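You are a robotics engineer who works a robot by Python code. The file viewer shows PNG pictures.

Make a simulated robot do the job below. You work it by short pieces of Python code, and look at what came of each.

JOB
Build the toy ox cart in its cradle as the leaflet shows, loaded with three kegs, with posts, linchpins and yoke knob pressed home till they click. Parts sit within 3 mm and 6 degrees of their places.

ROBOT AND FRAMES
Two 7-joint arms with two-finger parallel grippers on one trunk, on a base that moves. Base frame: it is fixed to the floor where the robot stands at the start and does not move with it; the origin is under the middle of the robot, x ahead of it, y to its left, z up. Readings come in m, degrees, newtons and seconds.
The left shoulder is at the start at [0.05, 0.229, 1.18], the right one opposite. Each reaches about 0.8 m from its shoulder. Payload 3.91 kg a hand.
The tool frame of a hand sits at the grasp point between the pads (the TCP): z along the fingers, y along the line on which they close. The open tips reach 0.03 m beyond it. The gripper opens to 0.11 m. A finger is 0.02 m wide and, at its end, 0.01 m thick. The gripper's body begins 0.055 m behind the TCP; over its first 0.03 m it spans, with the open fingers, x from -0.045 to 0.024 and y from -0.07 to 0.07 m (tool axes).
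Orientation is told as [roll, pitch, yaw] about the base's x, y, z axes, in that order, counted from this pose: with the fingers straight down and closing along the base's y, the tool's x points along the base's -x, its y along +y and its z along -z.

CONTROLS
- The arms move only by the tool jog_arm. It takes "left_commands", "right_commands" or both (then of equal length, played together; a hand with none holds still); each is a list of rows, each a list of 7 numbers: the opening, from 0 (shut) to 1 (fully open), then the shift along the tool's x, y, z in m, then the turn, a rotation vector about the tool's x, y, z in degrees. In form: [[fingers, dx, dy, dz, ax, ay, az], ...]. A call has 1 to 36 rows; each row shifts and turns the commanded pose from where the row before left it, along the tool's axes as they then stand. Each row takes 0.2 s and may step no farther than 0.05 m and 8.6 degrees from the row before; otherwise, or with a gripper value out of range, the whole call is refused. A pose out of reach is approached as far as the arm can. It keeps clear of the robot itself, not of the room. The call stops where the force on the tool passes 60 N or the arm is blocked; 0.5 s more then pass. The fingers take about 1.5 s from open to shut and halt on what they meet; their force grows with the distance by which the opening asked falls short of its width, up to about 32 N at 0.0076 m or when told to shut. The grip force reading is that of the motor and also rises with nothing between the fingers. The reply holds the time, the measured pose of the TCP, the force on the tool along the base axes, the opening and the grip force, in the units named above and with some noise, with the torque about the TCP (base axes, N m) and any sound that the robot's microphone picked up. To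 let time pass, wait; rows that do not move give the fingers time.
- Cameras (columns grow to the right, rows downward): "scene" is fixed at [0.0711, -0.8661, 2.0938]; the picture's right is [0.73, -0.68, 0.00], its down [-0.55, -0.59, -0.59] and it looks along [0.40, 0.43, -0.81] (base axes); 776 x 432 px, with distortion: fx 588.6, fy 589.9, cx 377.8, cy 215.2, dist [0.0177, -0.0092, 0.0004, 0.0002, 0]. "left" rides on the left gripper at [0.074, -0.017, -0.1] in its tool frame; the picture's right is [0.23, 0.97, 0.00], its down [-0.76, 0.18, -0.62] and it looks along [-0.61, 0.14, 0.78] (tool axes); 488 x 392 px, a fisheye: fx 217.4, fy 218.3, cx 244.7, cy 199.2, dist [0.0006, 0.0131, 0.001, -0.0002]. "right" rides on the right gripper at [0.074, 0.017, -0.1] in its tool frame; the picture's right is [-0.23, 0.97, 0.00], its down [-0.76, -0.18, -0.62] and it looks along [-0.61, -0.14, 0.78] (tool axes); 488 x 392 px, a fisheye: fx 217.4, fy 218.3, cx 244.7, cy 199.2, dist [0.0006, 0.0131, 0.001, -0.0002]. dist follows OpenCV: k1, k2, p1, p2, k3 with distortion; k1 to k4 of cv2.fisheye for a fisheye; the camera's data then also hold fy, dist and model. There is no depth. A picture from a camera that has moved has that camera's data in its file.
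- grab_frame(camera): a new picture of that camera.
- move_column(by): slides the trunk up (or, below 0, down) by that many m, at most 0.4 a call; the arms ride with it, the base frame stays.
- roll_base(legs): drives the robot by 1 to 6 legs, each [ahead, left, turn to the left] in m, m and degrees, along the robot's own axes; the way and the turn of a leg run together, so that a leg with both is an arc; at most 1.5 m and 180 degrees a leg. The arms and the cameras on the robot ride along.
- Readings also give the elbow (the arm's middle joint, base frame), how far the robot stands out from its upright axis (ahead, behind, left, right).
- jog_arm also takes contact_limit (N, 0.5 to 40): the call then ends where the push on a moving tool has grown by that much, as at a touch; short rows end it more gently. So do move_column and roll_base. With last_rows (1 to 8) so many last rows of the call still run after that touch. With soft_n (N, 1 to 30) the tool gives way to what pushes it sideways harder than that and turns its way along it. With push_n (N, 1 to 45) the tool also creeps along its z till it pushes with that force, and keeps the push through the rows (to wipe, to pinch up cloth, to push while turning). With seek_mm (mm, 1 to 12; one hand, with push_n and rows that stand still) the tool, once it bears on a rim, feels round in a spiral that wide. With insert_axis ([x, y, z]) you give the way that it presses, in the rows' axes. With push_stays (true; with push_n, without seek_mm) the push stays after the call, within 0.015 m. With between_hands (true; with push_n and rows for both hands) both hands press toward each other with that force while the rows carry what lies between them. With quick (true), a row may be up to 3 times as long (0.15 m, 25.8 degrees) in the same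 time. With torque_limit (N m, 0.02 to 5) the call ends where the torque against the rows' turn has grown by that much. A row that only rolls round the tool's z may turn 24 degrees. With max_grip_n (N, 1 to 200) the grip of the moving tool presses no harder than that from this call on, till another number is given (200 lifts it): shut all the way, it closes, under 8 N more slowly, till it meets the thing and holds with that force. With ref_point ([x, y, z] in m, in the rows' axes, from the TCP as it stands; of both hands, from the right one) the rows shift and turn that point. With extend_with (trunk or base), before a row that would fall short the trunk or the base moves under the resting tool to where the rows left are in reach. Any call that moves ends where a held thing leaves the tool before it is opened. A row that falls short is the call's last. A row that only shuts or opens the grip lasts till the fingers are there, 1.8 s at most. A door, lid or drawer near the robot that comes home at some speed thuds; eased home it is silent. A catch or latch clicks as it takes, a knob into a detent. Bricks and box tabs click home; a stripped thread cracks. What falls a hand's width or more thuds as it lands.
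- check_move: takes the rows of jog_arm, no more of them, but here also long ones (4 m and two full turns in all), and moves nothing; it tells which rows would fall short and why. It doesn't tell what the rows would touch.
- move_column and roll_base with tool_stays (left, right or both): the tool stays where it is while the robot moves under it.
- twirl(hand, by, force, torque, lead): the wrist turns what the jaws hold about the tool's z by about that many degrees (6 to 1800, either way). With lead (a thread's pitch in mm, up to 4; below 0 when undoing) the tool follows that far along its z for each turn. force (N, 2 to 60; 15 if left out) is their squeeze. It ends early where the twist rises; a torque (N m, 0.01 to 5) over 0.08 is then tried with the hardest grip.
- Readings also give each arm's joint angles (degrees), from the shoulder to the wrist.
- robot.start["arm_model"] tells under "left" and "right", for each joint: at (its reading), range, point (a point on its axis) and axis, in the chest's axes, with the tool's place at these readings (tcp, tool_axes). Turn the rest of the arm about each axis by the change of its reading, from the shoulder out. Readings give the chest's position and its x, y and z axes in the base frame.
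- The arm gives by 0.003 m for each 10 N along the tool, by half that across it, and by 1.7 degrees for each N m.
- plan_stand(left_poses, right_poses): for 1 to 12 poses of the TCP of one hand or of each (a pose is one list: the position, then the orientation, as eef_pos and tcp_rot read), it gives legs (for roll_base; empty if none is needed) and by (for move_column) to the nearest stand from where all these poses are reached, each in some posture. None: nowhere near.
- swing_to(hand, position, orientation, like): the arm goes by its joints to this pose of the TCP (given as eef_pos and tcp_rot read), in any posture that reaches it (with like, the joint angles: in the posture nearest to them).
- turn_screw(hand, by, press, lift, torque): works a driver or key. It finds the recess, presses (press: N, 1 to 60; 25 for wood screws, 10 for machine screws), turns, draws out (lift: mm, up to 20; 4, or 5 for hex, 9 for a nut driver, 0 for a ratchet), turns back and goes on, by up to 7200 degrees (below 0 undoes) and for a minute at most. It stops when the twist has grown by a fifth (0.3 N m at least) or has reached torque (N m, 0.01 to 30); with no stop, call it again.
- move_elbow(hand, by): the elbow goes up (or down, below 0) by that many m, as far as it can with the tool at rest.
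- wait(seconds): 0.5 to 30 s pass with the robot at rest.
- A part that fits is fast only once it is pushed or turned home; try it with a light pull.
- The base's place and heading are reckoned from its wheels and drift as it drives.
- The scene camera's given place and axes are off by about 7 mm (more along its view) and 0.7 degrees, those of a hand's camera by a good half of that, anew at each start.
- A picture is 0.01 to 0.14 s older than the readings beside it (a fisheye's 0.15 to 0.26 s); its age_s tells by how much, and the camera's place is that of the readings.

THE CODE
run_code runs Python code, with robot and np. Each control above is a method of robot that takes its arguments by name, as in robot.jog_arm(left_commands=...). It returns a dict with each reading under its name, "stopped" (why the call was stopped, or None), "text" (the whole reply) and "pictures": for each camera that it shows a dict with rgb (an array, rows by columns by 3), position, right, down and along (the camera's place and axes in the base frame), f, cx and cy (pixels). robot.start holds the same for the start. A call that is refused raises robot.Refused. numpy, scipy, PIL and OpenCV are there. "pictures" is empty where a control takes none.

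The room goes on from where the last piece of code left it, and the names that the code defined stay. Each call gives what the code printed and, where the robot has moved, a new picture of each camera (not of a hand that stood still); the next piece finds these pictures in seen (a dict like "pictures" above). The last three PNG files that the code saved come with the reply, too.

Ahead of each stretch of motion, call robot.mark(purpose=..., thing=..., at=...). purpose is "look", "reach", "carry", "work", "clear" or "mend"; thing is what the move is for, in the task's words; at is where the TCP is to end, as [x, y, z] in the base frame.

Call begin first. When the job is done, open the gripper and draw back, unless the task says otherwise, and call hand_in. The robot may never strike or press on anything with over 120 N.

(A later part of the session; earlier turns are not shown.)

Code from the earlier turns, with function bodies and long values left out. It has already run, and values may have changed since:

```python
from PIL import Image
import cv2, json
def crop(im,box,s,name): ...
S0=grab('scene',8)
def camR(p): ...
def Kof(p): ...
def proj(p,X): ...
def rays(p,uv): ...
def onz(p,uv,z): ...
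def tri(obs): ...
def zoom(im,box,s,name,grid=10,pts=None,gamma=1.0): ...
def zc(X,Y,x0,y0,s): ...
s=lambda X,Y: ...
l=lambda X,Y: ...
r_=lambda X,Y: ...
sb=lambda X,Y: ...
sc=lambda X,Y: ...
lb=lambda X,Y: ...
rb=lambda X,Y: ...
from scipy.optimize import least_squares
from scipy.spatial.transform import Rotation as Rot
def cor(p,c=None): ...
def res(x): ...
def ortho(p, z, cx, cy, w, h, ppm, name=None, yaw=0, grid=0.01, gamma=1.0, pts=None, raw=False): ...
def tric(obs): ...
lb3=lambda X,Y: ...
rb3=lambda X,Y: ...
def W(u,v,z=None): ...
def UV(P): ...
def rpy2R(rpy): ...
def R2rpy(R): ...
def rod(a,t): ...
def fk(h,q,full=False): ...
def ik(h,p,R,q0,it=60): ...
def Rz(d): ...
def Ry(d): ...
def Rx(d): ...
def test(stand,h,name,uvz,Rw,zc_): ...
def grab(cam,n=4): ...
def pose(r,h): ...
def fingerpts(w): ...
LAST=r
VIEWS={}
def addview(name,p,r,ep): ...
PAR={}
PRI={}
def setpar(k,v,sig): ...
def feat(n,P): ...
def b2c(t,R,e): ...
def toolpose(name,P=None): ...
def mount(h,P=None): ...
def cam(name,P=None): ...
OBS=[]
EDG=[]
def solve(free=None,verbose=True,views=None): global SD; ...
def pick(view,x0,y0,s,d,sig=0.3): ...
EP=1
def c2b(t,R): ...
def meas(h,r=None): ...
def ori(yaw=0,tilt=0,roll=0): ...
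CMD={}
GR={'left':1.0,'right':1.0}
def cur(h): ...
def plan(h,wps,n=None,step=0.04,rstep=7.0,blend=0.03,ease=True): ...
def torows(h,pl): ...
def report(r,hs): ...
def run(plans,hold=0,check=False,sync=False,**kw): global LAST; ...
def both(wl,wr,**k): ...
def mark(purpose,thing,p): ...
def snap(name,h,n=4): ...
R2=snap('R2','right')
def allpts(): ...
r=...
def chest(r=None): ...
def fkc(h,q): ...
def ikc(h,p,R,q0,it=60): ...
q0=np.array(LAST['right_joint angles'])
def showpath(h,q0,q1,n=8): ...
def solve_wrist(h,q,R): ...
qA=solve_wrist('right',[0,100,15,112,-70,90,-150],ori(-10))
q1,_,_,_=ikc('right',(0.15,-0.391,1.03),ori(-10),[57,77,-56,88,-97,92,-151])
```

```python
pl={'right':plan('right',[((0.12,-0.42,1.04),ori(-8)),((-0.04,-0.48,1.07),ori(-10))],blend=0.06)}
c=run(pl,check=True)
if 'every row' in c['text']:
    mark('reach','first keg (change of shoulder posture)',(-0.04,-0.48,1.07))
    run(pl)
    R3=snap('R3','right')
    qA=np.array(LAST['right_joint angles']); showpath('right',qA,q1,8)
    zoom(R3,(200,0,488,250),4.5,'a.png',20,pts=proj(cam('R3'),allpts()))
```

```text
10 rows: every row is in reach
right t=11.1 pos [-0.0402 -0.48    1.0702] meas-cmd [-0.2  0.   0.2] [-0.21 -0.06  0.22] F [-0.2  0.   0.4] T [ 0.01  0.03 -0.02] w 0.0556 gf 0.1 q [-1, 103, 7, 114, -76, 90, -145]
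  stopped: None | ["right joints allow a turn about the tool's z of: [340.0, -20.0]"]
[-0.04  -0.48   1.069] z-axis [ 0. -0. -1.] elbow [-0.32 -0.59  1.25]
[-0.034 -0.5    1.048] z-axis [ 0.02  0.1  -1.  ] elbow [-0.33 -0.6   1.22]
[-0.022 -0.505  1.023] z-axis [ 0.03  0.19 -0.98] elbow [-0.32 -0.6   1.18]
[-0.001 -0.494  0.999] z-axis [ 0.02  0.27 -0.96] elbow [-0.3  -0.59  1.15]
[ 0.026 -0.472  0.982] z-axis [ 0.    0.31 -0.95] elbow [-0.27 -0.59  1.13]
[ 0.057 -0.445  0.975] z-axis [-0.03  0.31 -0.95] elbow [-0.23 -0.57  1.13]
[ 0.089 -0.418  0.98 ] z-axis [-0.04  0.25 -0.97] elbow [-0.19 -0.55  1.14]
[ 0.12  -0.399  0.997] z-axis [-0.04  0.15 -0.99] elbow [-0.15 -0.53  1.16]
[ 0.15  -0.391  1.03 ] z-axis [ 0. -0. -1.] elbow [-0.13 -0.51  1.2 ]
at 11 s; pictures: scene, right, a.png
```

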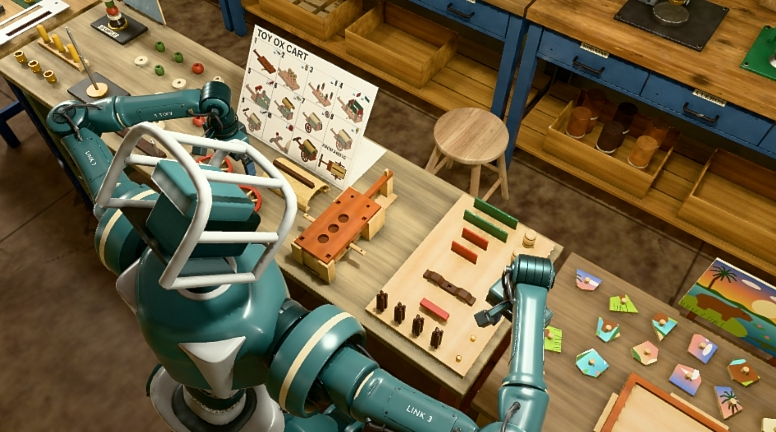

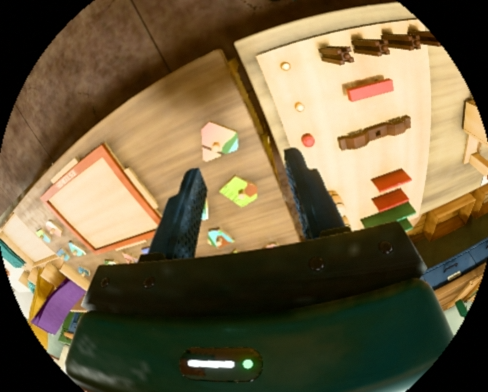

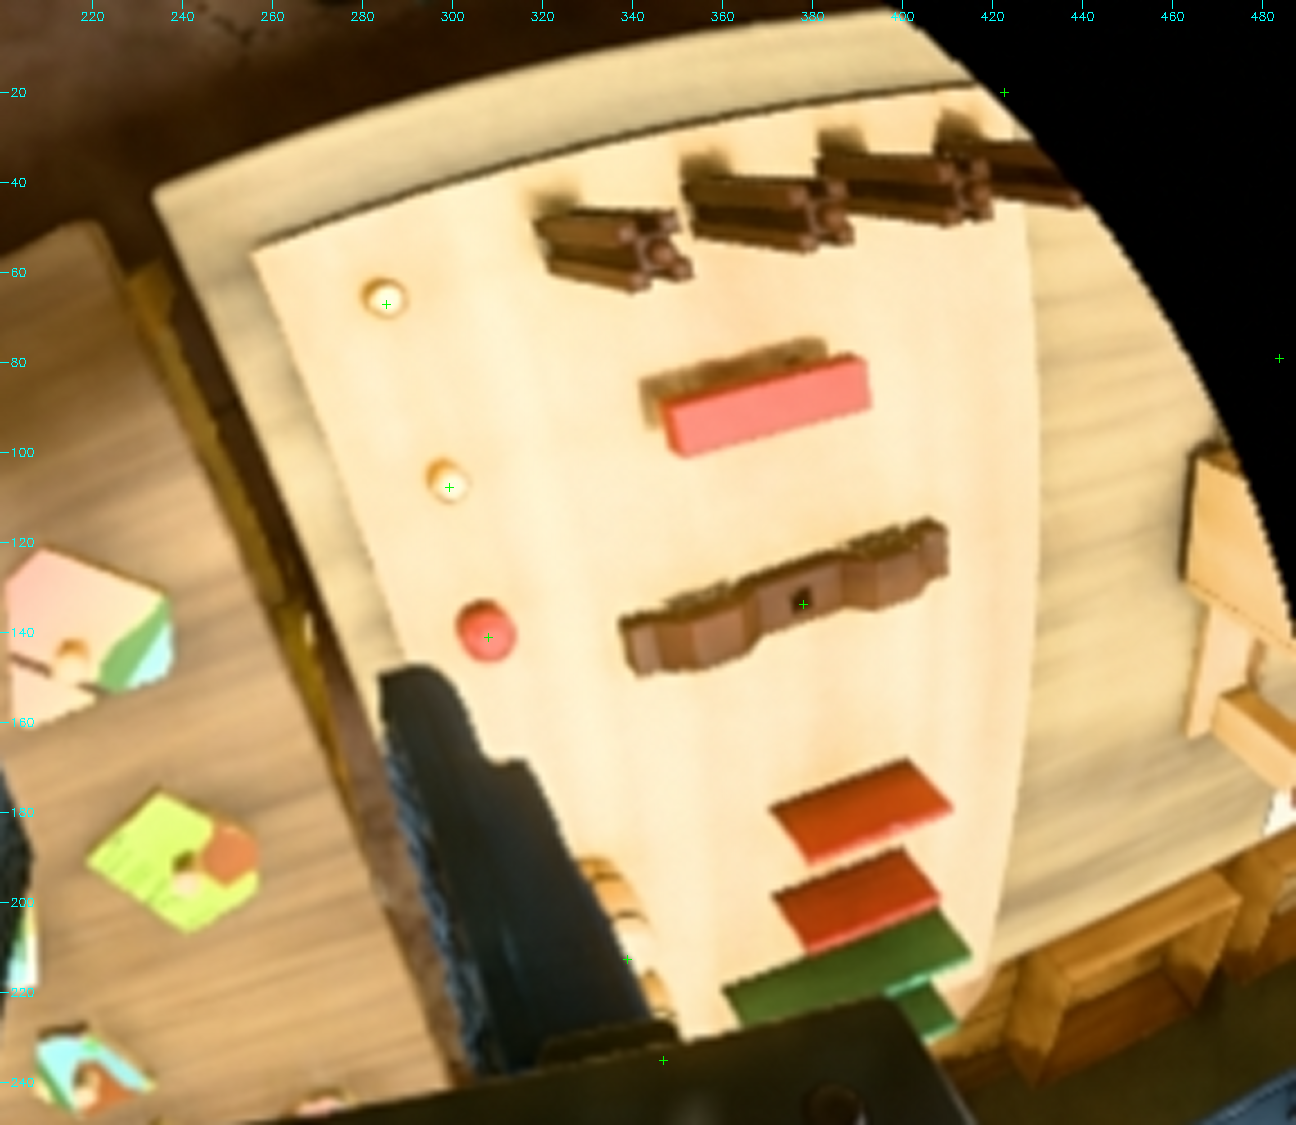

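```python
from scipy.ndimage import map_coordinates, gaussian_filter1d
def seg(a,b,n,m=0.1):
    s=np.linspace(m,1-m,n)[:,None]; a=np.array(a,float);b=np.array(b,float); return a+(b-a)*s
def circ(c,r,a0=0,a1=360,n=16,axis='z'):
    t=np.radians(a0+(a1-a0)*(np.arange(n)+0.5)/n)
    if axis=='z': return np.array(c)+np.c_[r*np.cos(t),r*np.sin(t),0*t]
    return np.array(c)+np.c_[r*np.cos(t),0*t,r*np.sin(t)]
def gmask(name):
    v=VIEWS[name]; p=v['p']; Hh,Ww=p['rgb'].shape[:2]; m=np.ones((Hh,Ww),np.uint8)
    if v['cam']=='scene': return m
    yy,xx=np.mgrid[:Hh,:Ww]; m[np.hypot(xx-p['cx'],yy-p['cy'])>243]=0
    h=v['cam']; mt,mR=mount(h); q=dict(p); q['position']=mt; q['right'],q['down'],q['along']=mR.T
    w=v['r'][h+'_gripper_width']/2
    for sg in (1,-1):
        pts=[[x,sg*(w+dy),z] for x in (-0.0115,0.0115) for dy,z in ((-0.001,0.029),(0.012,0.029),(0.022,0.0),(0.03,-0.055),(-0.001,-0.055))]
        cv2.fillConvexPoly(m,cv2.convexHull(proj(q,pts).astype(np.int32)),0)
    poly=np.array([[60,300],[92,258],[250,242],[405,214],[440,280],[460,392],[40,392]])
    if h=='left': poly[:,0]=489-poly[:,0]
    cv2.fillPoly(m,[poly.astype(np.int32)],0); return m
def edges(view,tag,fns,k=2.5,sig=0.35,mode='edge',minc=6,mask=True,clear=True):
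    if clear: EDG[:]=[e for e in EDG if not(e[0]==view and e[5]==tag)]
    v=VIEWS[view]; c=cam(view); im=v['p']['rgb'].astype(np.float32)
    if 'mask' not in v: v['mask']=gmask(view)
    keep=[];U=[];N=[]
    for fn in fns:
        uv=proj(c,fn(PAR)); tg=np.gradient(uv,axis=0); tg/=np.linalg.norm(tg,axis=1)[:,None]+1e-9; nr=np.c_[-tg[:,1],tg[:,0]]
        s=np.arange(-k-1.5,k+1.51,0.125); idx=[]
        for i in range(len(uv)):
            x,y=int(round(uv[i,0])),int(round(uv[i,1]))
            if not(3<x<im.shape[1]-4 and 3<y<im.shape[0]-4) or (mask and not v['mask'][y,x]): continue
            Q=uv[i]+s[:,None,None]*nr[i]+np.array([-0.8,0,0.8])[None,:,None]*tg[i]
            pr=cv2.remap(im,Q[...,0].astype(np.float32),Q[...,1].astype(np.float32),cv2.INTER_CUBIC).mean(1)
            if mode=='edge': g=np.linalg.norm(gaussian_filter1d(pr,4,axis=0,order=1),axis=1)*8
            else: g=gaussian_filter1d(pr.sum(1),5,order=2)*64/1.7
            gi=np.where(np.abs(s)<=k,g*np.exp(-0.5*(s/(1.3*k))**2),-1); j=gi.argmax()
            while 0<j<len(s)-1 and max(g[j-1],g[j+1])>g[j]: j+=1 if g[j+1]>g[j-1] else -1
            if abs(s[j])>=k or g[j]<minc: continue
            off=s[j]+0.125*0.5*(g[j-1]-g[j+1])/(g[j-1]-2*g[j]+g[j+1]-1e-9)
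            idx.append(i);U.append(uv[i]+off*nr[i]);N.append(nr[i])
        if idx: keep.append((fn,np.array(idx)))
    if keep: EDG.append((view,lambda P,keep=keep:np.concatenate([f(P)[i] for f,i in keep]),np.array(U),np.array(N),sig,tag))
    return len(U)
def eres(views=None):
    for e in EDG:
        if views is None or e[0] in views:
            r=((proj(cam(e[0]),e[1](PAR))-e[2])*e[3]).sum(1); print(e[0],e[5],len(r),'med %.2f'%np.median(np.abs(r)),end=' | ')
    print()
def overlay(view,box,s,name,fns=(),gamma=1.0,meas_=True,pts=None):
    c=zoom(VIEWS[view]['p'],box,s,None,10 if s>=5 else 20,gamma=gamma,pts=None if pts is None else proj(cam(view),pts)); x0,y0=max(int(box[0]),0),max(int(box[1]),0)
    T=lambda uv:np.round(((uv-[x0,y0]+0.5)*s-0.5)*16).astype(np.int32)
    for fn in fns: cv2.polylines(c,[T(proj(cam(view),fn(PAR) if callable(fn) else fn))],False,(0,255,0),1,cv2.LINE_AA,4)
    if meas_:
        for e in EDG:
            if e[0]==view:
                for q in T(e[2]): cv2.circle(c,tuple(int(a) for a in q),24,(0,120,255),-1,cv2.LINE_AA,4)
    if name: Image.fromarray(c).save(name)
    return c
def boxedges(fr,campos,n=(6,6,3),skip=(),only=None):
    """fr(P)->(centre,R,halfsizes); visible edges"""
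    c,R,hs=fr(PAR); d=R.T@(campos-c); out=[]
    for ax in range(3):
        o=[i for i in range(3) if i!=ax]
        for s1 in (-1,1):
            for s2 in (-1,1):
                v1=s1*d[o[0]]>hs[o[0]]; v2=s2*d[o[1]]>hs[o[1]]
                if n[ax]<2 or not(v1 or v2) or (only=='sil' and v1 and v2) or (ax,s1,s2) in skip: continue
                def f(P,ax=ax,o=o,s1=s1,s2=s2):
                    c,R,hs=fr(P); a=np.zeros(3); a[o[0]]=s1*hs[o[0]]; a[o[1]]=s2*hs[o[1]]; b=a.copy(); a[ax]=-hs[ax]; b[ax]=hs[ax]
                    return c+seg(a,b,n[ax],0.12 if n[ax]>3 else 0.25)@R.T
                out.append(f)
    return out
setpar('ztray',0.865,0.01); setpar('bdim',[0.072,0.125,0.005,0.036],0.01)
for k,u in (('r1',0.166),('r2',0.216),('g1',0.266),('g2',0.316)): setpar('bd_'+k,[u,-0.275,0],[0.01,0.01,0.03])
def bfr(k):
    def fr(P):
        u,v,y=P['bd_'+k]; Lr,Lg,t,hh=P['bdim']; return np.array([u,v,P['ztray'][0]+hh/2]),Rz(np.degrees(y)),np.array([t/2,(Lr if k[0]=='r' else Lg)/2,hh/2])
    return fr
_feat0=feat
def feat(n,P):
    if ':' in n:
        k,c=n.split(':'); ce,R,hs=bfr(k)(P); return ce+R@(hs*[{'n':-1,'f':1}[c[1]],{'r':-1,'l':1}[c[2]],{'b':-1,'t':1}[c[0]]])
    return _feat0(n,P)
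pick('R2',315,75,8,{'r1:bnr':(63,171),'r1:bnl':(577,78),'r1:tfr':(196,297),'r1:tfl':(753,194),'r1:tnl':(752,154),'r2:bnr':(120,543),'r2:bnl':(587,440),'r2:tfr':(238,718),'r2:tfl':(736,591),'g1:bnl':(717,707),'g1:tfl':(840,860),'g2:bnl':(676,956)},0.6)
pick('S0',440,190,12,{'r1:bnl':(133,716),'r1:bnr':(422,897),'r1:tfl':(163,605),'r1:tfr':(456,785),'r2:bnl':(258,558),'r2:bnr':(548,733),'r2:tfl':(292,447),'r2:tfr':(584,614),'g1:bnl':(278,345),'g1:bnr':(785,638),'g1:tfl':(315,229),'g1:tfr':(823,522),'g2:bnl':(398,195),'g2:bnr':(905,481),'g2:tfl':(435,85),'g2:tfr':(945,366)},0.6)
pick('R2',205,105,8,{'kegA':(256,332),'kegB':(494,780)},0.6)
pick('R3',200,0,4.5,{'knob':(486,631),'pin1':(385,298),'pin2':(448,481),'yokehole':(802,601)},0.6)
pick('L2',0,0,3,{'sqRR':(91,332),'sqRL':(209,320),'keg0':(160,388),'keg1':(180,462),'keg2':(202,528),'sqFR':(168,571),'sqFL':(276,585),'seatR':(208,623),'axL':(336,450),'wheel1':(804,346),'wheel2':(1060,464)},0.4)
solve()
```

```text
cost 29.9 n 367
ep0 [ 0.5546 -0.1964  0.169 ] sd [2.2 2.2 2.8]
ep1 [ 0.558  -0.1956  0.1651] sd [2.  2.1 2.5]
mnt_scene [-1.9  1.   4.3] [ 0.03 -0.33 -0.37] sd [4.2 4.1 3.9]
mnt_left [ 1.2 -0.1 -2. ] [-0.03 -0.25  0.17] sd [2.2 2.1 2. ]
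mnt_right [-1.1  1.2  3.6] [-0.27 -0.23  0.08] sd [2.1 2.1 2. ]
cart [0.0679 0.0409 0.1038 0.0249 0.038  0.0851 0.9382 0.9199 0.2135 0.9556] sd [0.2 0.2 0.4 0.3 0.2 0.3 2.1 2.1 2.2 3.2]
view_L0 [ 0.1 -0.1  0. ] [ 0.   -0.01  0.01] sd [0.6 0.6 0.5]
view_R0 [-0.1  0.1 -0. ] [0.   0.   0.01] sd [0.6 0.6 0.6]
view_L1 [ 0.2  0.  -0.1] [-0.   -0.01 -0.  ] sd [0.5 0.5 0.6]
view_R1 [-0.1  0.  -0.1] [-0.    0.01  0.  ] sd [0.5 0.5 0.5]
pt_yokehole [ 0.0658 -0.2965  0.8803] sd [0.8 0.7 2.4]
pt_knob [ 0.0439 -0.4116  0.874 ] sd [1.2 1.1 2.8]
pt_pin1 [-0.0698 -0.409   0.8728] sd [1.2 1.1 3.4]
pt_pin2 [-0.0094 -0.4091  0.8722] sd [1.2 1.1 3. ]
pt_trayNL [-0.0941 -0.1693  0.8658] sd [0.8 0.8 2.7]
pt_wheel2 [-0.0163  0.4305  0.8733] sd [2.4 3.9 5.9]
pt_wheel1 [-0.0507  0.2864  0.879 ] sd [1.3 1.1 4.2]
pt_kegA [ 0.1708 -0.3943  0.9109] sd [2.1 1.2 4.2]
pt_kegB [ 0.2238 -0.386   0.9195] sd [4.1 1.2 5.4]
pt_kegC [ 0.2833 -0.3846  0.9228] sd [ 8.7  2.  10.5]
view_R2 [-0.4 -0.3 -0.4] [-0.  0. -0.] sd [0.5 0.5 0.6]
view_L2 [-0.4  0.1  0.1] [ 0.    0.01 -0.02] sd [0.6 0.6 0.5]
view_R3 [0.8 0.2 0.3] [ 0.01 -0.03 -0.01] sd [0.5 0.5 0.6]
ztray [0.8677] sd [2.6]
bdim [0.0702 0.1249 0.0047 0.036 ] sd [0.7 1.1 0.4 0.7]
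bd_r1 [ 0.1654 -0.2749 -0.0011] sd [1.1 1.1 7.2]
bd_r2 [ 0.215  -0.2748 -0.0012] sd [1.3 1.1 9. ]
bd_g1 [ 0.2646 -0.275   0.0023] sd [ 1.6  1.3 11.3]
bd_g2 [ 0.3151 -0.2752  0.0015] sd [ 1.8  1.3 12.5]
at 11 s; pictures: none, as the robot has not moved
```

```python
OBS[:]=[o for o in OBS if not o[1].startswith('keg') or o[1] in ('keg0','keg1','keg2')]
setpar('kdim',[0.0135,0.010,0.032,0.042,0.012],0.01) # hoop r, hoop z1,z2, height, end r
for k,u in (('A',(0.175,-0.392)),('B',(0.232,-0.384)),('C',(0.296,-0.381))):
    setpar('kg'+k,u,0.02); PAR.pop('pt_keg'+k,None)
def kegf(k,view,which):
    cp=cam(view)['position']; a=np.degrees(np.arctan2(cp[1]-PAR['kg'+k][1],cp[0]-PAR['kg'+k][0]))
    zt=lambda P:P['ztray'][0]
    D={'h1':lambda P:circ([*P['kg'+k],zt(P)+P['kdim'][1]],P['kdim'][0],a-55,a+55,7),
       'h2':lambda P:circ([*P['kg'+k],zt(P)+P['kdim'][2]],P['kdim'][0],a-85,a+85,11),
       'top':lambda P:circ([*P['kg'+k],zt(P)+P['kdim'][3]],P['kdim'][4],0,360,16),
       'bot':lambda P:circ([*P['kg'+k],zt(P)],P['kdim'][4],a-40,a+40,5)}
    return [D[w] for w in which]
al=('h1','h2','top','bot')
a=overlay('R2',(205,105,305,250),6,None,sum([kegf(k,'R2',al) for k in 'ABC'],[]),gamma=1.5)
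b=overlay('S0',(495,225,545,290),13,None,sum([kegf(k,'S0',al) for k in 'ABC'],[]))
def hcat(ims,name):
    Hh=max(i.shape[0] for i in ims); Image.fromarray(np.hstack([np.pad(i,((0,Hh-i.shape[0]),(0,6),(0,0))) for i in ims])).save(name)
hcat([a,b],'a.png')
```

```text
at 11 s; pictures: a.png
```

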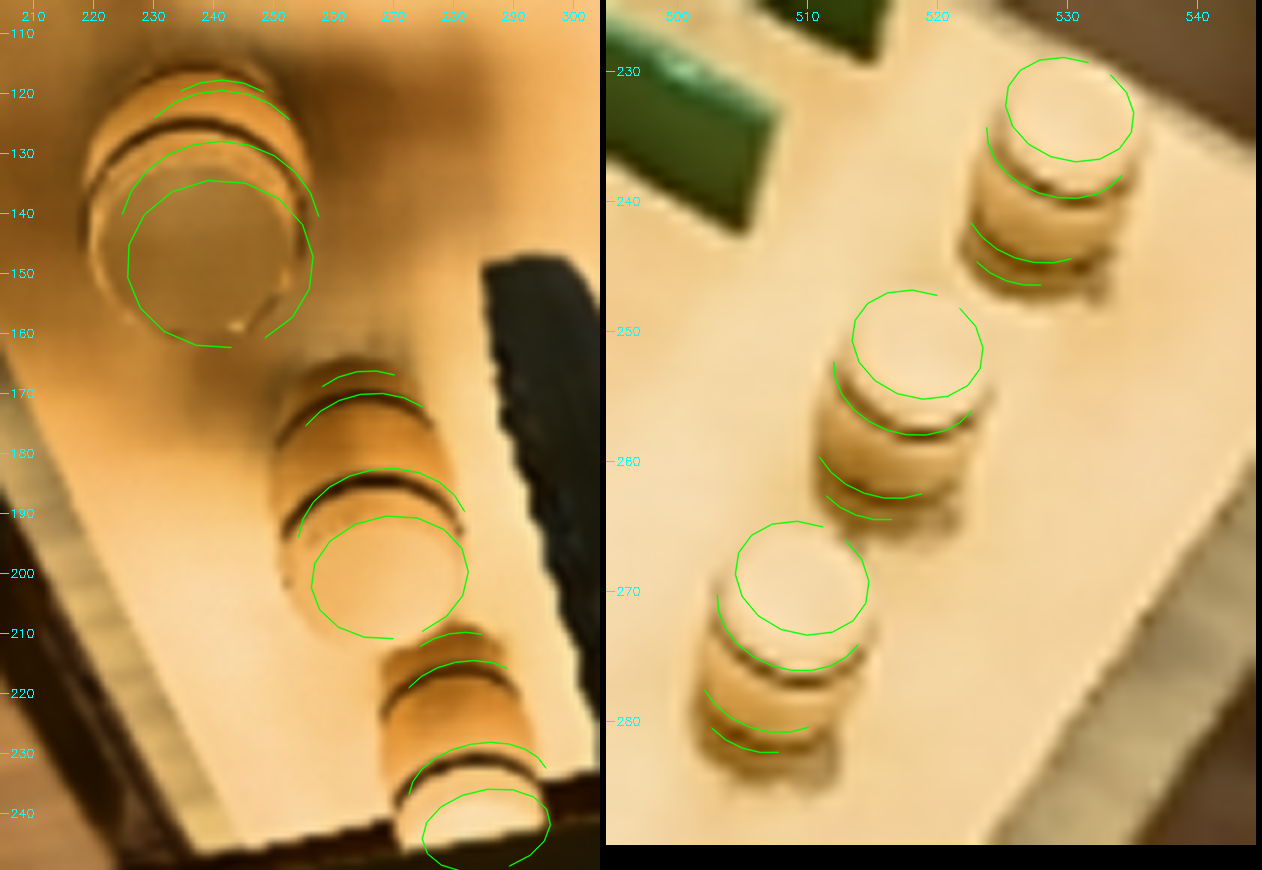

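```python
PAR['kgA']=np.array([0.1735,-0.395]);PAR['kgB']=np.array([0.2325,-0.3855]);PAR['kgC']=np.array([0.298,-0.3825]); PAR['kdim']=np.array([0.0145,0.009,0.033,0.041,0.0125])
# bed outline: rear u, front u, half width, recess radius
setpar('bedim',[-0.085,0.122,0.0505,0.0133],0.005)
def bedf(which=('rim','rec0','rec1','rec2')):
    zb=lambda P:P['cart'][6]; out=[]
    if 'rim' in which or 'rimR' in which: out.append(lambda P:seg([-0.06,-P['bedim'][2],zb(P)],[0.06,-P['bedim'][2],zb(P)],8))
    if 'rim' in which or 'rimL' in which: out.append(lambda P:seg([-0.06,P['bedim'][2],zb(P)],[0.06,P['bedim'][2],zb(P)],8))
    for i in range(3):
        if 'rec%d'%i in which: out.append(lambda P,i=i:circ([(i-1)*P['cart'][4],0,zb(P)],P['bedim'][3],n=16))
    return out
for it,k in enumerate((2.5,1.5)):
    for v in ('R2','S0'):
        edges(v,'kegs',sum([kegf(q,v,('h1','h2') if (v=='R2' and q!='A') else ('h2',)) for q in 'ABC'],[]),k=k if v=='R2' else 1.2,mode='ridge',sig=0.4)
    edges('R2','kegtop',kegf('A','R2',('top',))+kegf('B','R2',('bot',)),k=k,sig=0.7,minc=4)
    for v,bs in (('S0',('r1','r2','g1','g2')),('R2',('r1','r2')),('R3',('r1',)),('R1',('r1','r2','g1','g2')),('L1',('r1',))):
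        edges(v,'boards',sum([boxedges(bfr(b),cam(v)['position'],(0,6,3),only='sil') for b in bs],[]),k=min(k,1.5),sig=0.5)
    for v in ('S0','S1','L1','R1','L2'): edges(v,'bed',bedf(('rec0','rec1','rec2')),k=1.5,sig=0.5)
    solve(verbose=it==1)
eres()
a=overlay('R2',(205,70,425,250),5,None,sum([kegf(k,'R2',al) for k in 'ABC'],[]),gamma=1.5)
hcat([a],'a.png')
```

```text
cost 117.8 n 885
ep0 [ 0.5551 -0.1962  0.1689] sd [2.1 2.1 2.7]
ep1 [ 0.5586 -0.1954  0.165 ] sd [2.  2.  2.3]
mnt_scene [-3.1  0.4  1.2] [ 0.16 -0.4  -0.46] sd [3.5 3.8 3.3]
mnt_left [ 0.7  0.7 -2.7] [ 0.04 -0.23  0.22] sd [2.1 2.1 2. ]
mnt_right [-0.7  1.5  3.6] [-0.3  -0.35  0.1 ] sd [2.  2.  1.9]
cart [0.0679 0.0409 0.1037 0.0249 0.0379 0.0851 0.9387 0.9205 0.2136 0.9562] sd [0.2 0.2 0.3 0.3 0.1 0.3 2.  2.1 2.1 3.1]
view_L0 [ 0.2 -0.   0. ] [ 0.01 -0.01  0.02] sd [0.6 0.6 0.5]
view_R0 [-0.2  0.  -0.1] [-0.    0.01  0.01] sd [0.6 0.6 0.6]
view_L1 [ 0.1 -0.1 -0. ] [-0.01 -0.01 -0.  ] sd [0.5 0.5 0.5]
view_R1 [-0.2 -0.  -0.1] [-0.    0.05 -0.  ] sd [0.5 0.5 0.5]
pt_yokehole [ 0.0652 -0.2963  0.8815] sd [0.8 0.7 2.3]
pt_knob [ 0.0433 -0.4113  0.8754] sd [1.1 1.  2.7]
pt_pin1 [-0.07   -0.4086  0.8734] sd [1.1 1.  3.3]
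pt_pin2 [-0.0098 -0.4088  0.8734] sd [1.1 1.  2.9]
pt_trayNL [-0.0944 -0.1692  0.867 ] sd [0.8 0.8 2.7]
pt_wheel2 [-0.0164  0.4304  0.8743] sd [2.4 3.8 5.8]
pt_wheel1 [-0.0507  0.2868  0.8791] sd [1.3 1.1 4.2]
view_R2 [-0.6 -0.2 -0.8] [-0.02 -0.03  0.02] sd [0.5 0.5 0.5]
view_L2 [-0.3  0.1  0.1] [-0.    0.   -0.02] sd [0.5 0.6 0.5]
view_R3 [1.  0.2 0.8] [ 0.03 -0.06 -0.03] sd [0.5 0.5 0.5]
ztray [0.8682] sd [2.1]
bdim [0.0697 0.1239 0.0048 0.0349] sd [0.4 0.6 0.3 0.5]
bd_r1 [ 0.1647 -0.2746 -0.0032] sd [0.7 0.7 4.6]
bd_r2 [ 0.2143 -0.2746 -0.003 ] sd [0.8 0.7 5.9]
bd_g1 [ 0.2639 -0.2745  0.0025] sd [0.9 0.8 7.3]
bd_g2 [ 0.3144 -0.2748 -0.0019] sd [1.  0.8 8.7]
kdim [0.0138 0.0139 0.0375 0.0465 0.0118] sd [0.2 1.4 1.3 1.4 0.2]
kgA [ 0.1691 -0.3932] sd [0.9 0.9]
kgB [ 0.2287 -0.3854] sd [1.  0.9]
kgC [ 0.2929 -0.3832] sd [1.3 0.9]
bedim [-0.085   0.122   0.0505  0.0129] sd [5.  5.  5.  0.1]
R2 kegs 43 med 0.08 | S0 kegs 33 med 0.11 | R2 kegtop 15 med 0.49 | S0 boards 70 med 0.13 | R2 boards 36 med 0.29 | R3 boards 18 med 0.13 | R1 boards 59 med 0.41 | L1 boards 14 med 0.33 | S0 bed 48 med 0.15 | S1 bed 48 med 0.14 | L1 bed 48 med 0.08 | R1 bed 48 med 0.09 | L2 bed 48 med 0.20 |
at 11 s; pictures: a.png
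```

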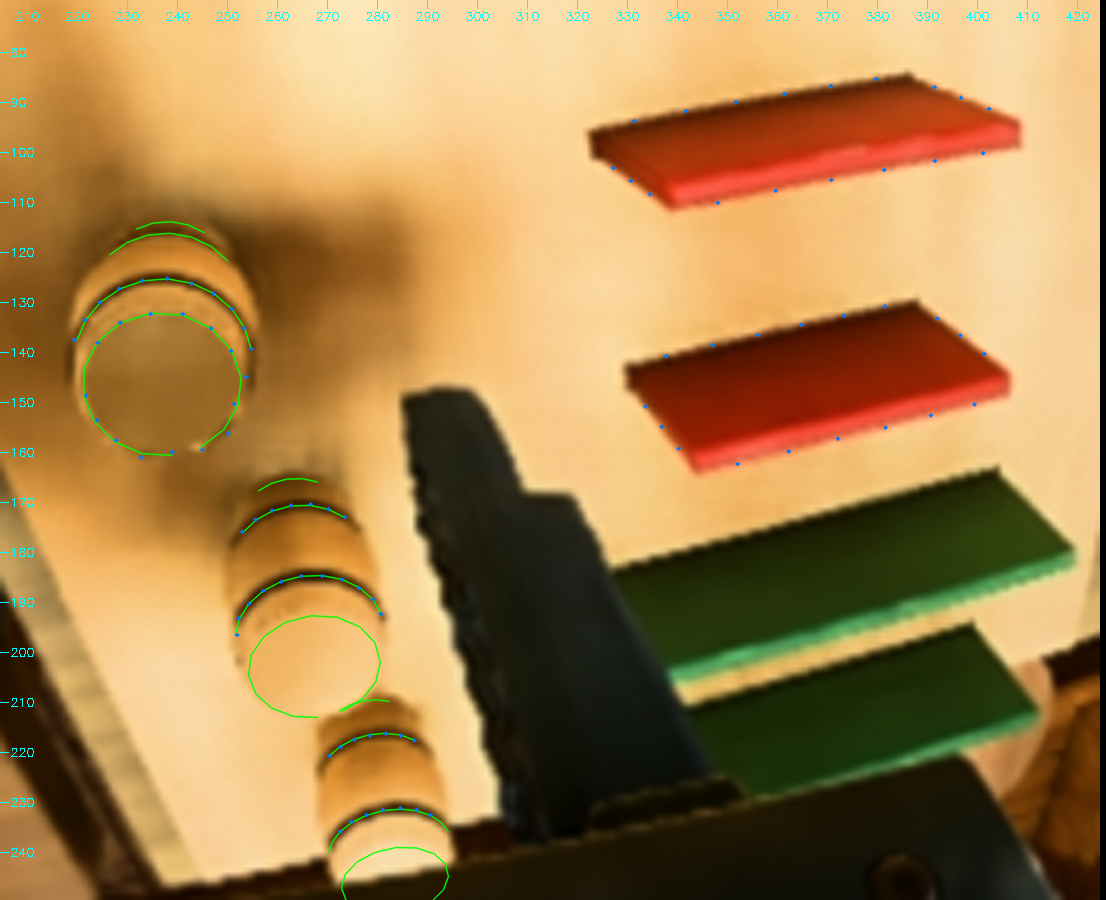

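```python
ims=[]
for v,bx in (('R0',(312,132,342,175)),('R0',(152,168,182,211)),('R2',(274,138,304,181)),('R2',(182,158,212,201))):
    ims.append(zoom(VIEWS[v]['p'],bx,12,None,5,gamma=0.7))
hcat(ims,'a.png')
ims=[]
for v,bx in (('L2',(146,132,176,175)),('L2',(304,166,334,209)),('R3',(274,138,304,181)),('R3',(182,158,212,201))):
    ims.append(zoom(VIEWS[v]['p'],bx,12,None,5,gamma=0.7))
hcat(ims,'b.png')
```

```text
at 11 s; pictures: a.png, b.png
```

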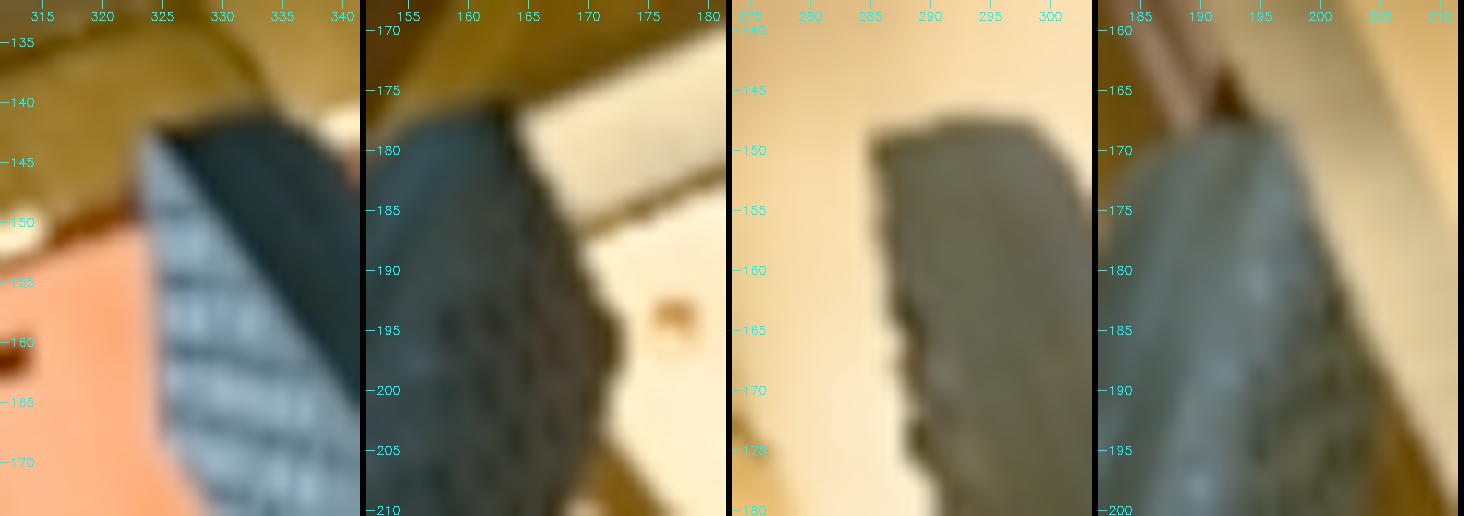

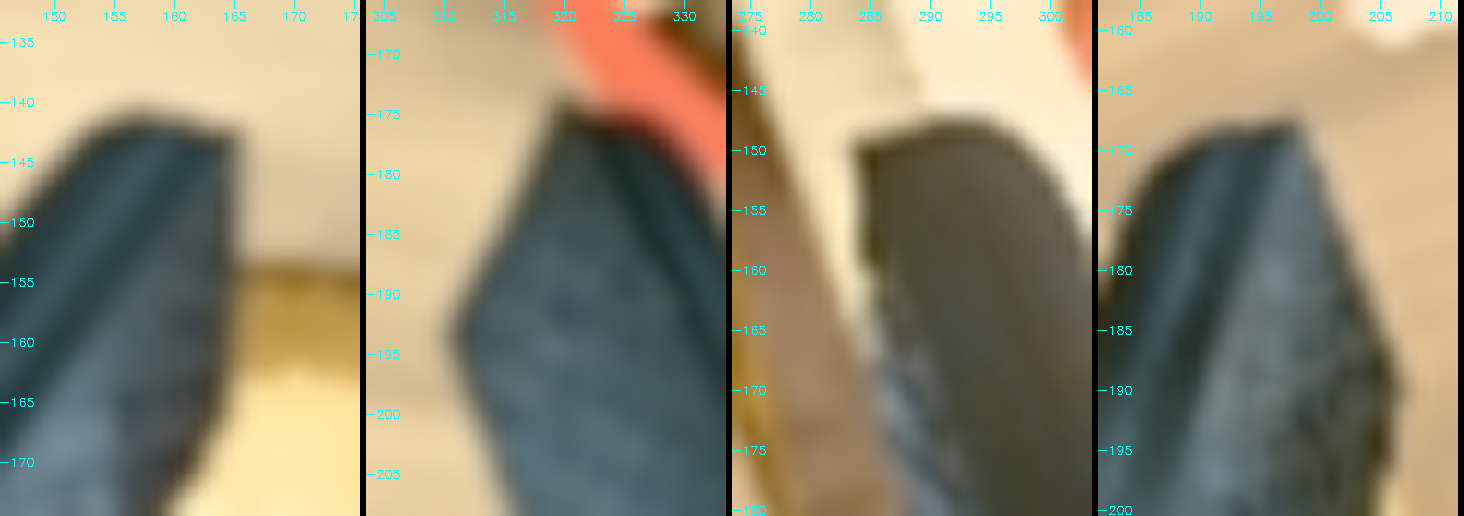

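```python
setpar('fing',[0.028,0.01,0.0],[0.003,0.001,0.0003])
_feat1=feat
def feat(n,P):
    if n.startswith('fg|'):
        _,v,sx,sy=n.split('|'); t,R=toolpose(v,P); w=VIEWS[v]['r'][VIEWS[v]['cam']+'_gripper_width']/2
        return t+R@np.array([int(sx)*P['fing'][1],int(sy)*(w+P['fing'][2]),P['fing'][0]])
    return _feat1(n,P)
for v,sx,sy,uv in (('R0',1,1,(323.3,141.8)),('R0',-1,1,(324.9,168.0)),('R0',1,-1,(163.7,175.5)),('R0',-1,-1,(173.2,196.5)),('R3',1,1,(283.3,149.2)),('R3',1,-1,(198.3,167.2)),('R3',-1,-1,(206.8,189.5)),
                   ('L2',1,-1,(165.8,142.0)),('L2',-1,-1,(164.8,165.5)),('L2',1,1,(319.5,173.8)),('L2',-1,1,(309.8,194))):
    OBS.append((v,'fg|%s|%d|%d'%(v,sx,sy),np.array(uv),0.4 if sx==1 else 0.7))
def kegf(k,view,which):
    cp=cam(view)['position']; a=np.degrees(np.arctan2(cp[1]-PAR['kg'+k][1],cp[0]-PAR['kg'+k][0]))
    zt=lambda P:P['ztray'][0]
    D={'h1':lambda P:circ([*P['kg'+k],zt(P)+P['kdim'][3]-P['kdim'][2]],P['kdim'][0],a-55,a+55,7),
       'h2':lambda P:circ([*P['kg'+k],zt(P)+P['kdim'][2]],P['kdim'][0],a-85,a+85,11),
       'top':lambda P:circ([*P['kg'+k],zt(P)+P['kdim'][3]],P['kdim'][4],0,360,16),
       'bot':lambda P:circ([*P['kg'+k],zt(P)],P['kdim'][4],a-40,a+40,5)}
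    return [D[w] for w in which]
PAR['kdim'][2:4]-=0.004
for q in 'ABC': PAR['kg'+q][0]+=0.0025
PRI['view_R2'][1][:3]=0.001
for it in range(2):
    for v in ('R2','S0'):
        edges(v,'kegs',sum([kegf(q,v,('h1','h2') if (v=='R2' and q!='A') else ('h2',)) for q in 'ABC'],[]),k=2.5 if v=='R2' else 1.2,mode='ridge',sig=0.4)
    edges('R2','kegtop',kegf('A','R2',('top',))+kegf('B','R2',('bot',)),k=2,sig=0.7,minc=4)
    solve(verbose=it==1)
eres(['R2'])
for o in OBS:
    if o[1].startswith('fg'): print(o[1],np.round(proj(cam(o[0]),feat(o[1],PAR))[0]-o[2],1),end=' ')
def swing(h,p,R,like):
    global LAST
    t,Rb=c2b(p,R); r=robot.swing_to(hand=h,position=[float(x) for x in t],orientation=[float(x) for x in R2rpy(Rb)],like=[float(x) for x in like]); LAST=r
    CMD[h]=(t,Rb); report(r,[h]); return r
q1,e1,e2,_=ikc('right',(0.16,-0.393,1.02),ori(-10),[80,50,-80,76,-90,90,-145]); print(np.round(q1))
mark('reach','first keg',(0.16,-0.393,1.02))
swing('right',(0.16,-0.393,1.02),ori(-10),q1);
```

```text
cost 136.2 n 915
ep0 [ 0.5531 -0.1962  0.1694] sd [1.  0.8 2.3]
ep1 [ 0.5564 -0.1959  0.1654] sd [0.7 0.6 1.9]
mnt_scene [-3.9 -1.5  1.5] [ 0.2  -0.34 -0.42] sd [3.2 3.5 3. ]
mnt_left [ 3.1  1.2 -1.7] [ 0.1  -0.23  0.2 ] sd [0.5 0.4 1.6]
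mnt_right [-0.1  0.5  4. ] [-0.33 -0.19 -0.  ] sd [0.5 0.3 1.6]
cart [0.068  0.0409 0.1037 0.0249 0.0379 0.0852 0.9376 0.9193 0.2138 0.955 ] sd [0.2 0.2 0.3 0.3 0.1 0.3 1.7 1.8 2.1 2.9]
view_L0 [ 0.3 -0.   0. ] [ 0.01 -0.01  0.02] sd [0.6 0.5 0.5]
view_R0 [-0.3  0.   0. ] [-0.01  0.01  0.  ] sd [0.6 0.5 0.5]
view_L1 [ 0.2 -0.2  0.1] [-0.02 -0.01 -0.02] sd [0.5 0.5 0.5]
view_R1 [-0.2 -0.1 -0.1] [-0.01  0.04 -0.  ] sd [0.5 0.5 0.5]
pt_yokehole [ 0.0654 -0.2966  0.8803] sd [0.8 0.6 2. ]
pt_knob [ 0.0435 -0.4116  0.8745] sd [1.1 0.8 2.5]
pt_pin1 [-0.0695 -0.4089  0.8716] sd [1.1 0.8 3. ]
pt_pin2 [-0.0094 -0.4091  0.8722] sd [1.1 0.8 2.7]
pt_trayNL [-0.0945 -0.1694  0.8658] sd [0.8 0.7 2.4]
pt_wheel2 [-0.0168  0.4304  0.8737] sd [2.3 3.7 5.7]
pt_wheel1 [-0.0508  0.2872  0.8777] sd [1.2 1.  4. ]
view_R2 [-1.1  0.8 -2.4] [-0.   -0.01  0.02] sd [0.7 0.6 0.7]
view_L2 [-0.4 -0.1  0. ] [ 0.    0.01 -0.03] sd [0.5 0.6 0.5]
view_R3 [0.9 0.  0.8] [ 0.03 -0.06 -0.03] sd [0.5 0.5 0.5]
ztray [0.8681] sd [1.9]
bdim [0.0692 0.1236 0.005  0.0345] sd [0.3 0.6 0.3 0.5]
bd_r1 [ 0.1644 -0.275  -0.0034] sd [0.7 0.5 4.6]
bd_r2 [ 0.2135 -0.275  -0.0036] sd [0.8 0.6 5.9]
bd_g1 [ 0.2631 -0.2751  0.0062] sd [0.9 0.7 7.3]
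bd_g2 [ 0.3134 -0.2754  0.0021] sd [1.  0.7 8.7]
kdim [0.0143 0.01   0.0325 0.0408 0.0119] sd [ 0.2 10.   0.5  0.9  0.2]
kgA [ 0.1713 -0.3934] sd [0.8 0.7]
kgB [ 0.2318 -0.3852] sd [0.9 0.7]
kgC [ 0.2969 -0.3829] sd [1.1 0.8]
bedim [-0.085   0.122   0.0505  0.0129] sd [5.  5.  5.  0.1]
fing [0.0265 0.0095 0.0004] sd [1.7 0.2 0.2]
R2 boards 36 med 0.27 | R2 kegs 43 med 0.12 | R2 kegtop 20 med 0.52 | 
fg|R0|1|1 [0.3 0.3] fg|R0|-1|1 [-0.3 -0.9] fg|R0|1|-1 [-0.4  0.3] fg|R0|-1|-1 [0.7 0.1] fg|R3|1|1 [-0.6 -0. ] fg|R3|1|-1 [ 0.2 -0.2] fg|R3|-1|-1 [ 0.7 -0. ] fg|L2|1|-1 [-0.   0.1] fg|L2|-1|-1 [0.1 0.5] fg|L2|1|1 [ 0.1 -0.2] fg|L2|-1|1 [-0.  -0.2] [  97.   48.  -96.   73.  -85.   91. -145.]
right t=14.8 pos [ 0.1598 -0.3938  1.0211] meas-cmd [-0.2 -0.8  1.1] [-0.08  0.12  0.02] F [-0.4 -0.2 -0.6] T [-0.04 -0.   -0.02] w 0.0556 gf 0.1 q [96, 48, -94, 73, -87, 92, -144]
at 15 s; pictures: scene, right
```

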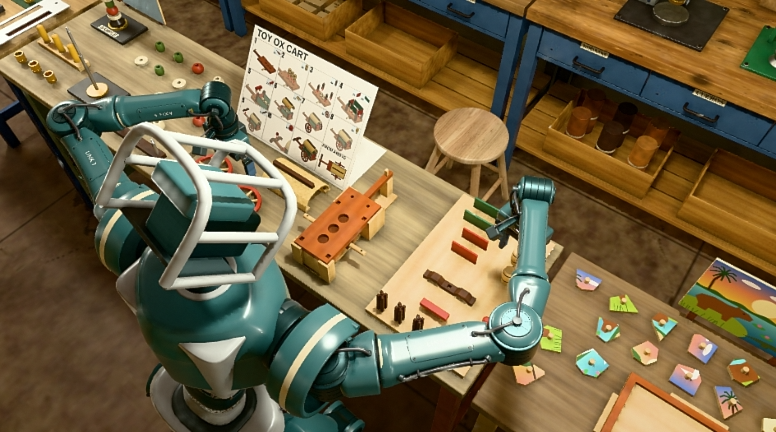

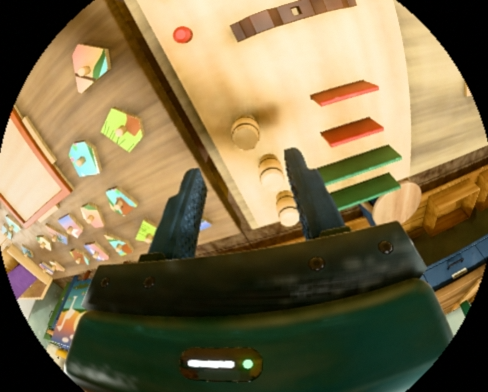

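```python
R4=snap('R4','right')
for k in (3,1.5):
    edges('R4','boards',sum([boxedges(bfr(b),cam('R4')['position'],(0,6,3),only='sil') for b in ('r1','r2','g1')],[]),k=k,sig=0.5)
    edges('R4','kegs',sum([kegf(q,'R4',('h2',)) for q in 'ABC'],[]),k=min(k,2),mode='ridge',sig=0.4)
    solve(free=['view_R4'],views=['R4'],verbose=False)
solve(verbose=False); eres(['R4'])
for k in PAR:
    if k in('view_R4','view_R2','view_R3','mnt_right','kgA','kgB','kgC','ztray','kdim','fing','ep1','cart'): print(k,np.round(PAR[k],4))
overlay('R4',(210,70,410,235),5,'a.png',sum([kegf(k,'R4',al) for k in 'ABC'],[]),gamma=1.5)
print('tool',toolpose('R4')[0],'cmd',cur('right')[0])
```

```text
R4 boards 42 med 0.24 | R4 kegs 18 med 0.19 | 
ep1 [ 0.5571 -0.196   0.1657]
mnt_right [ 0.0002  0.0007  0.0041 -0.0052 -0.005   0.0002]
cart [0.0681 0.041  0.1039 0.025  0.038  0.0853 0.9374 0.9191 0.2142 0.9551]
view_R2 [-0.0005 -0.0003 -0.0012 -0.0002 -0.0003  0.0004]
view_R3 [ 0.0012 -0.0003  0.001   0.0004 -0.0013 -0.0009]
ztray [0.8686]
kdim [0.0144 0.01   0.0327 0.041  0.0119]
kgA [ 0.1713 -0.3944]
kgB [ 0.2321 -0.3863]
kgC [ 0.2976 -0.3838]
fing [0.0266 0.0096 0.0004]
view_R4 [-0.0009  0.0012 -0.0009  0.0005  0.0005  0.0004]
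tool [ 0.15838486 -0.39221276  1.01933351] cmd [ 0.15918754 -0.39280002  1.02      ]
at 15 s; pictures: a.png
```

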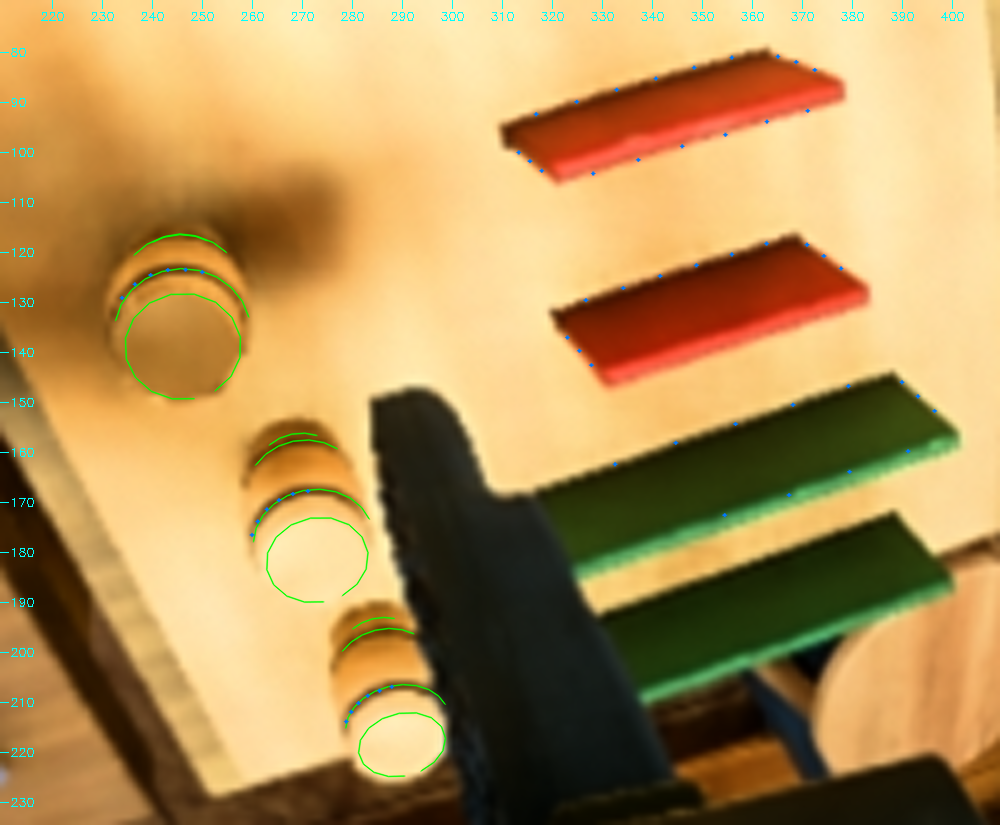

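```python
def gripstep(pl,w,n=1):
    return pl+[(pl[-1][0],pl[-1][1],w/0.11)]*n
def here(h): 
    t,R=cur(h); return [(t,R,GR[h])]
g=np.r_[PAR['kgA']+[0.0005,0],0.907]
mark('reach','first keg',g)
pl=plan('right',[(g+[0,0,0.05],ori(-10),0.048),(g,ori(-10),0.048)],step=0.03)
run({'right':gripstep(pl,0.0)},hold=1,max_grip_n=15)
R5=snap('R5','right')
overlay('R5',(170,100,330,260),6,'a.png',sum([kegf(k,'R5',al) for k in 'ABC'],[]),gamma=1.0);
```

```text
right t=18.3 pos [ 0.1715 -0.3949  0.9066] meas-cmd [-0.3 -0.5 -0.4] [-0.08  0.12  0.01] F [ 0.1 -0.3  0.2] T [-0.01 -0.04 -0.01] w 0.0291 gf 15.6 q [84, 44, -95, 66, -90, 79, -147]
  stopped: None | ["right joints allow a turn about the tool's z of: [320.0, -20.0]"]
at 18 s; pictures: scene, right, a.png
```

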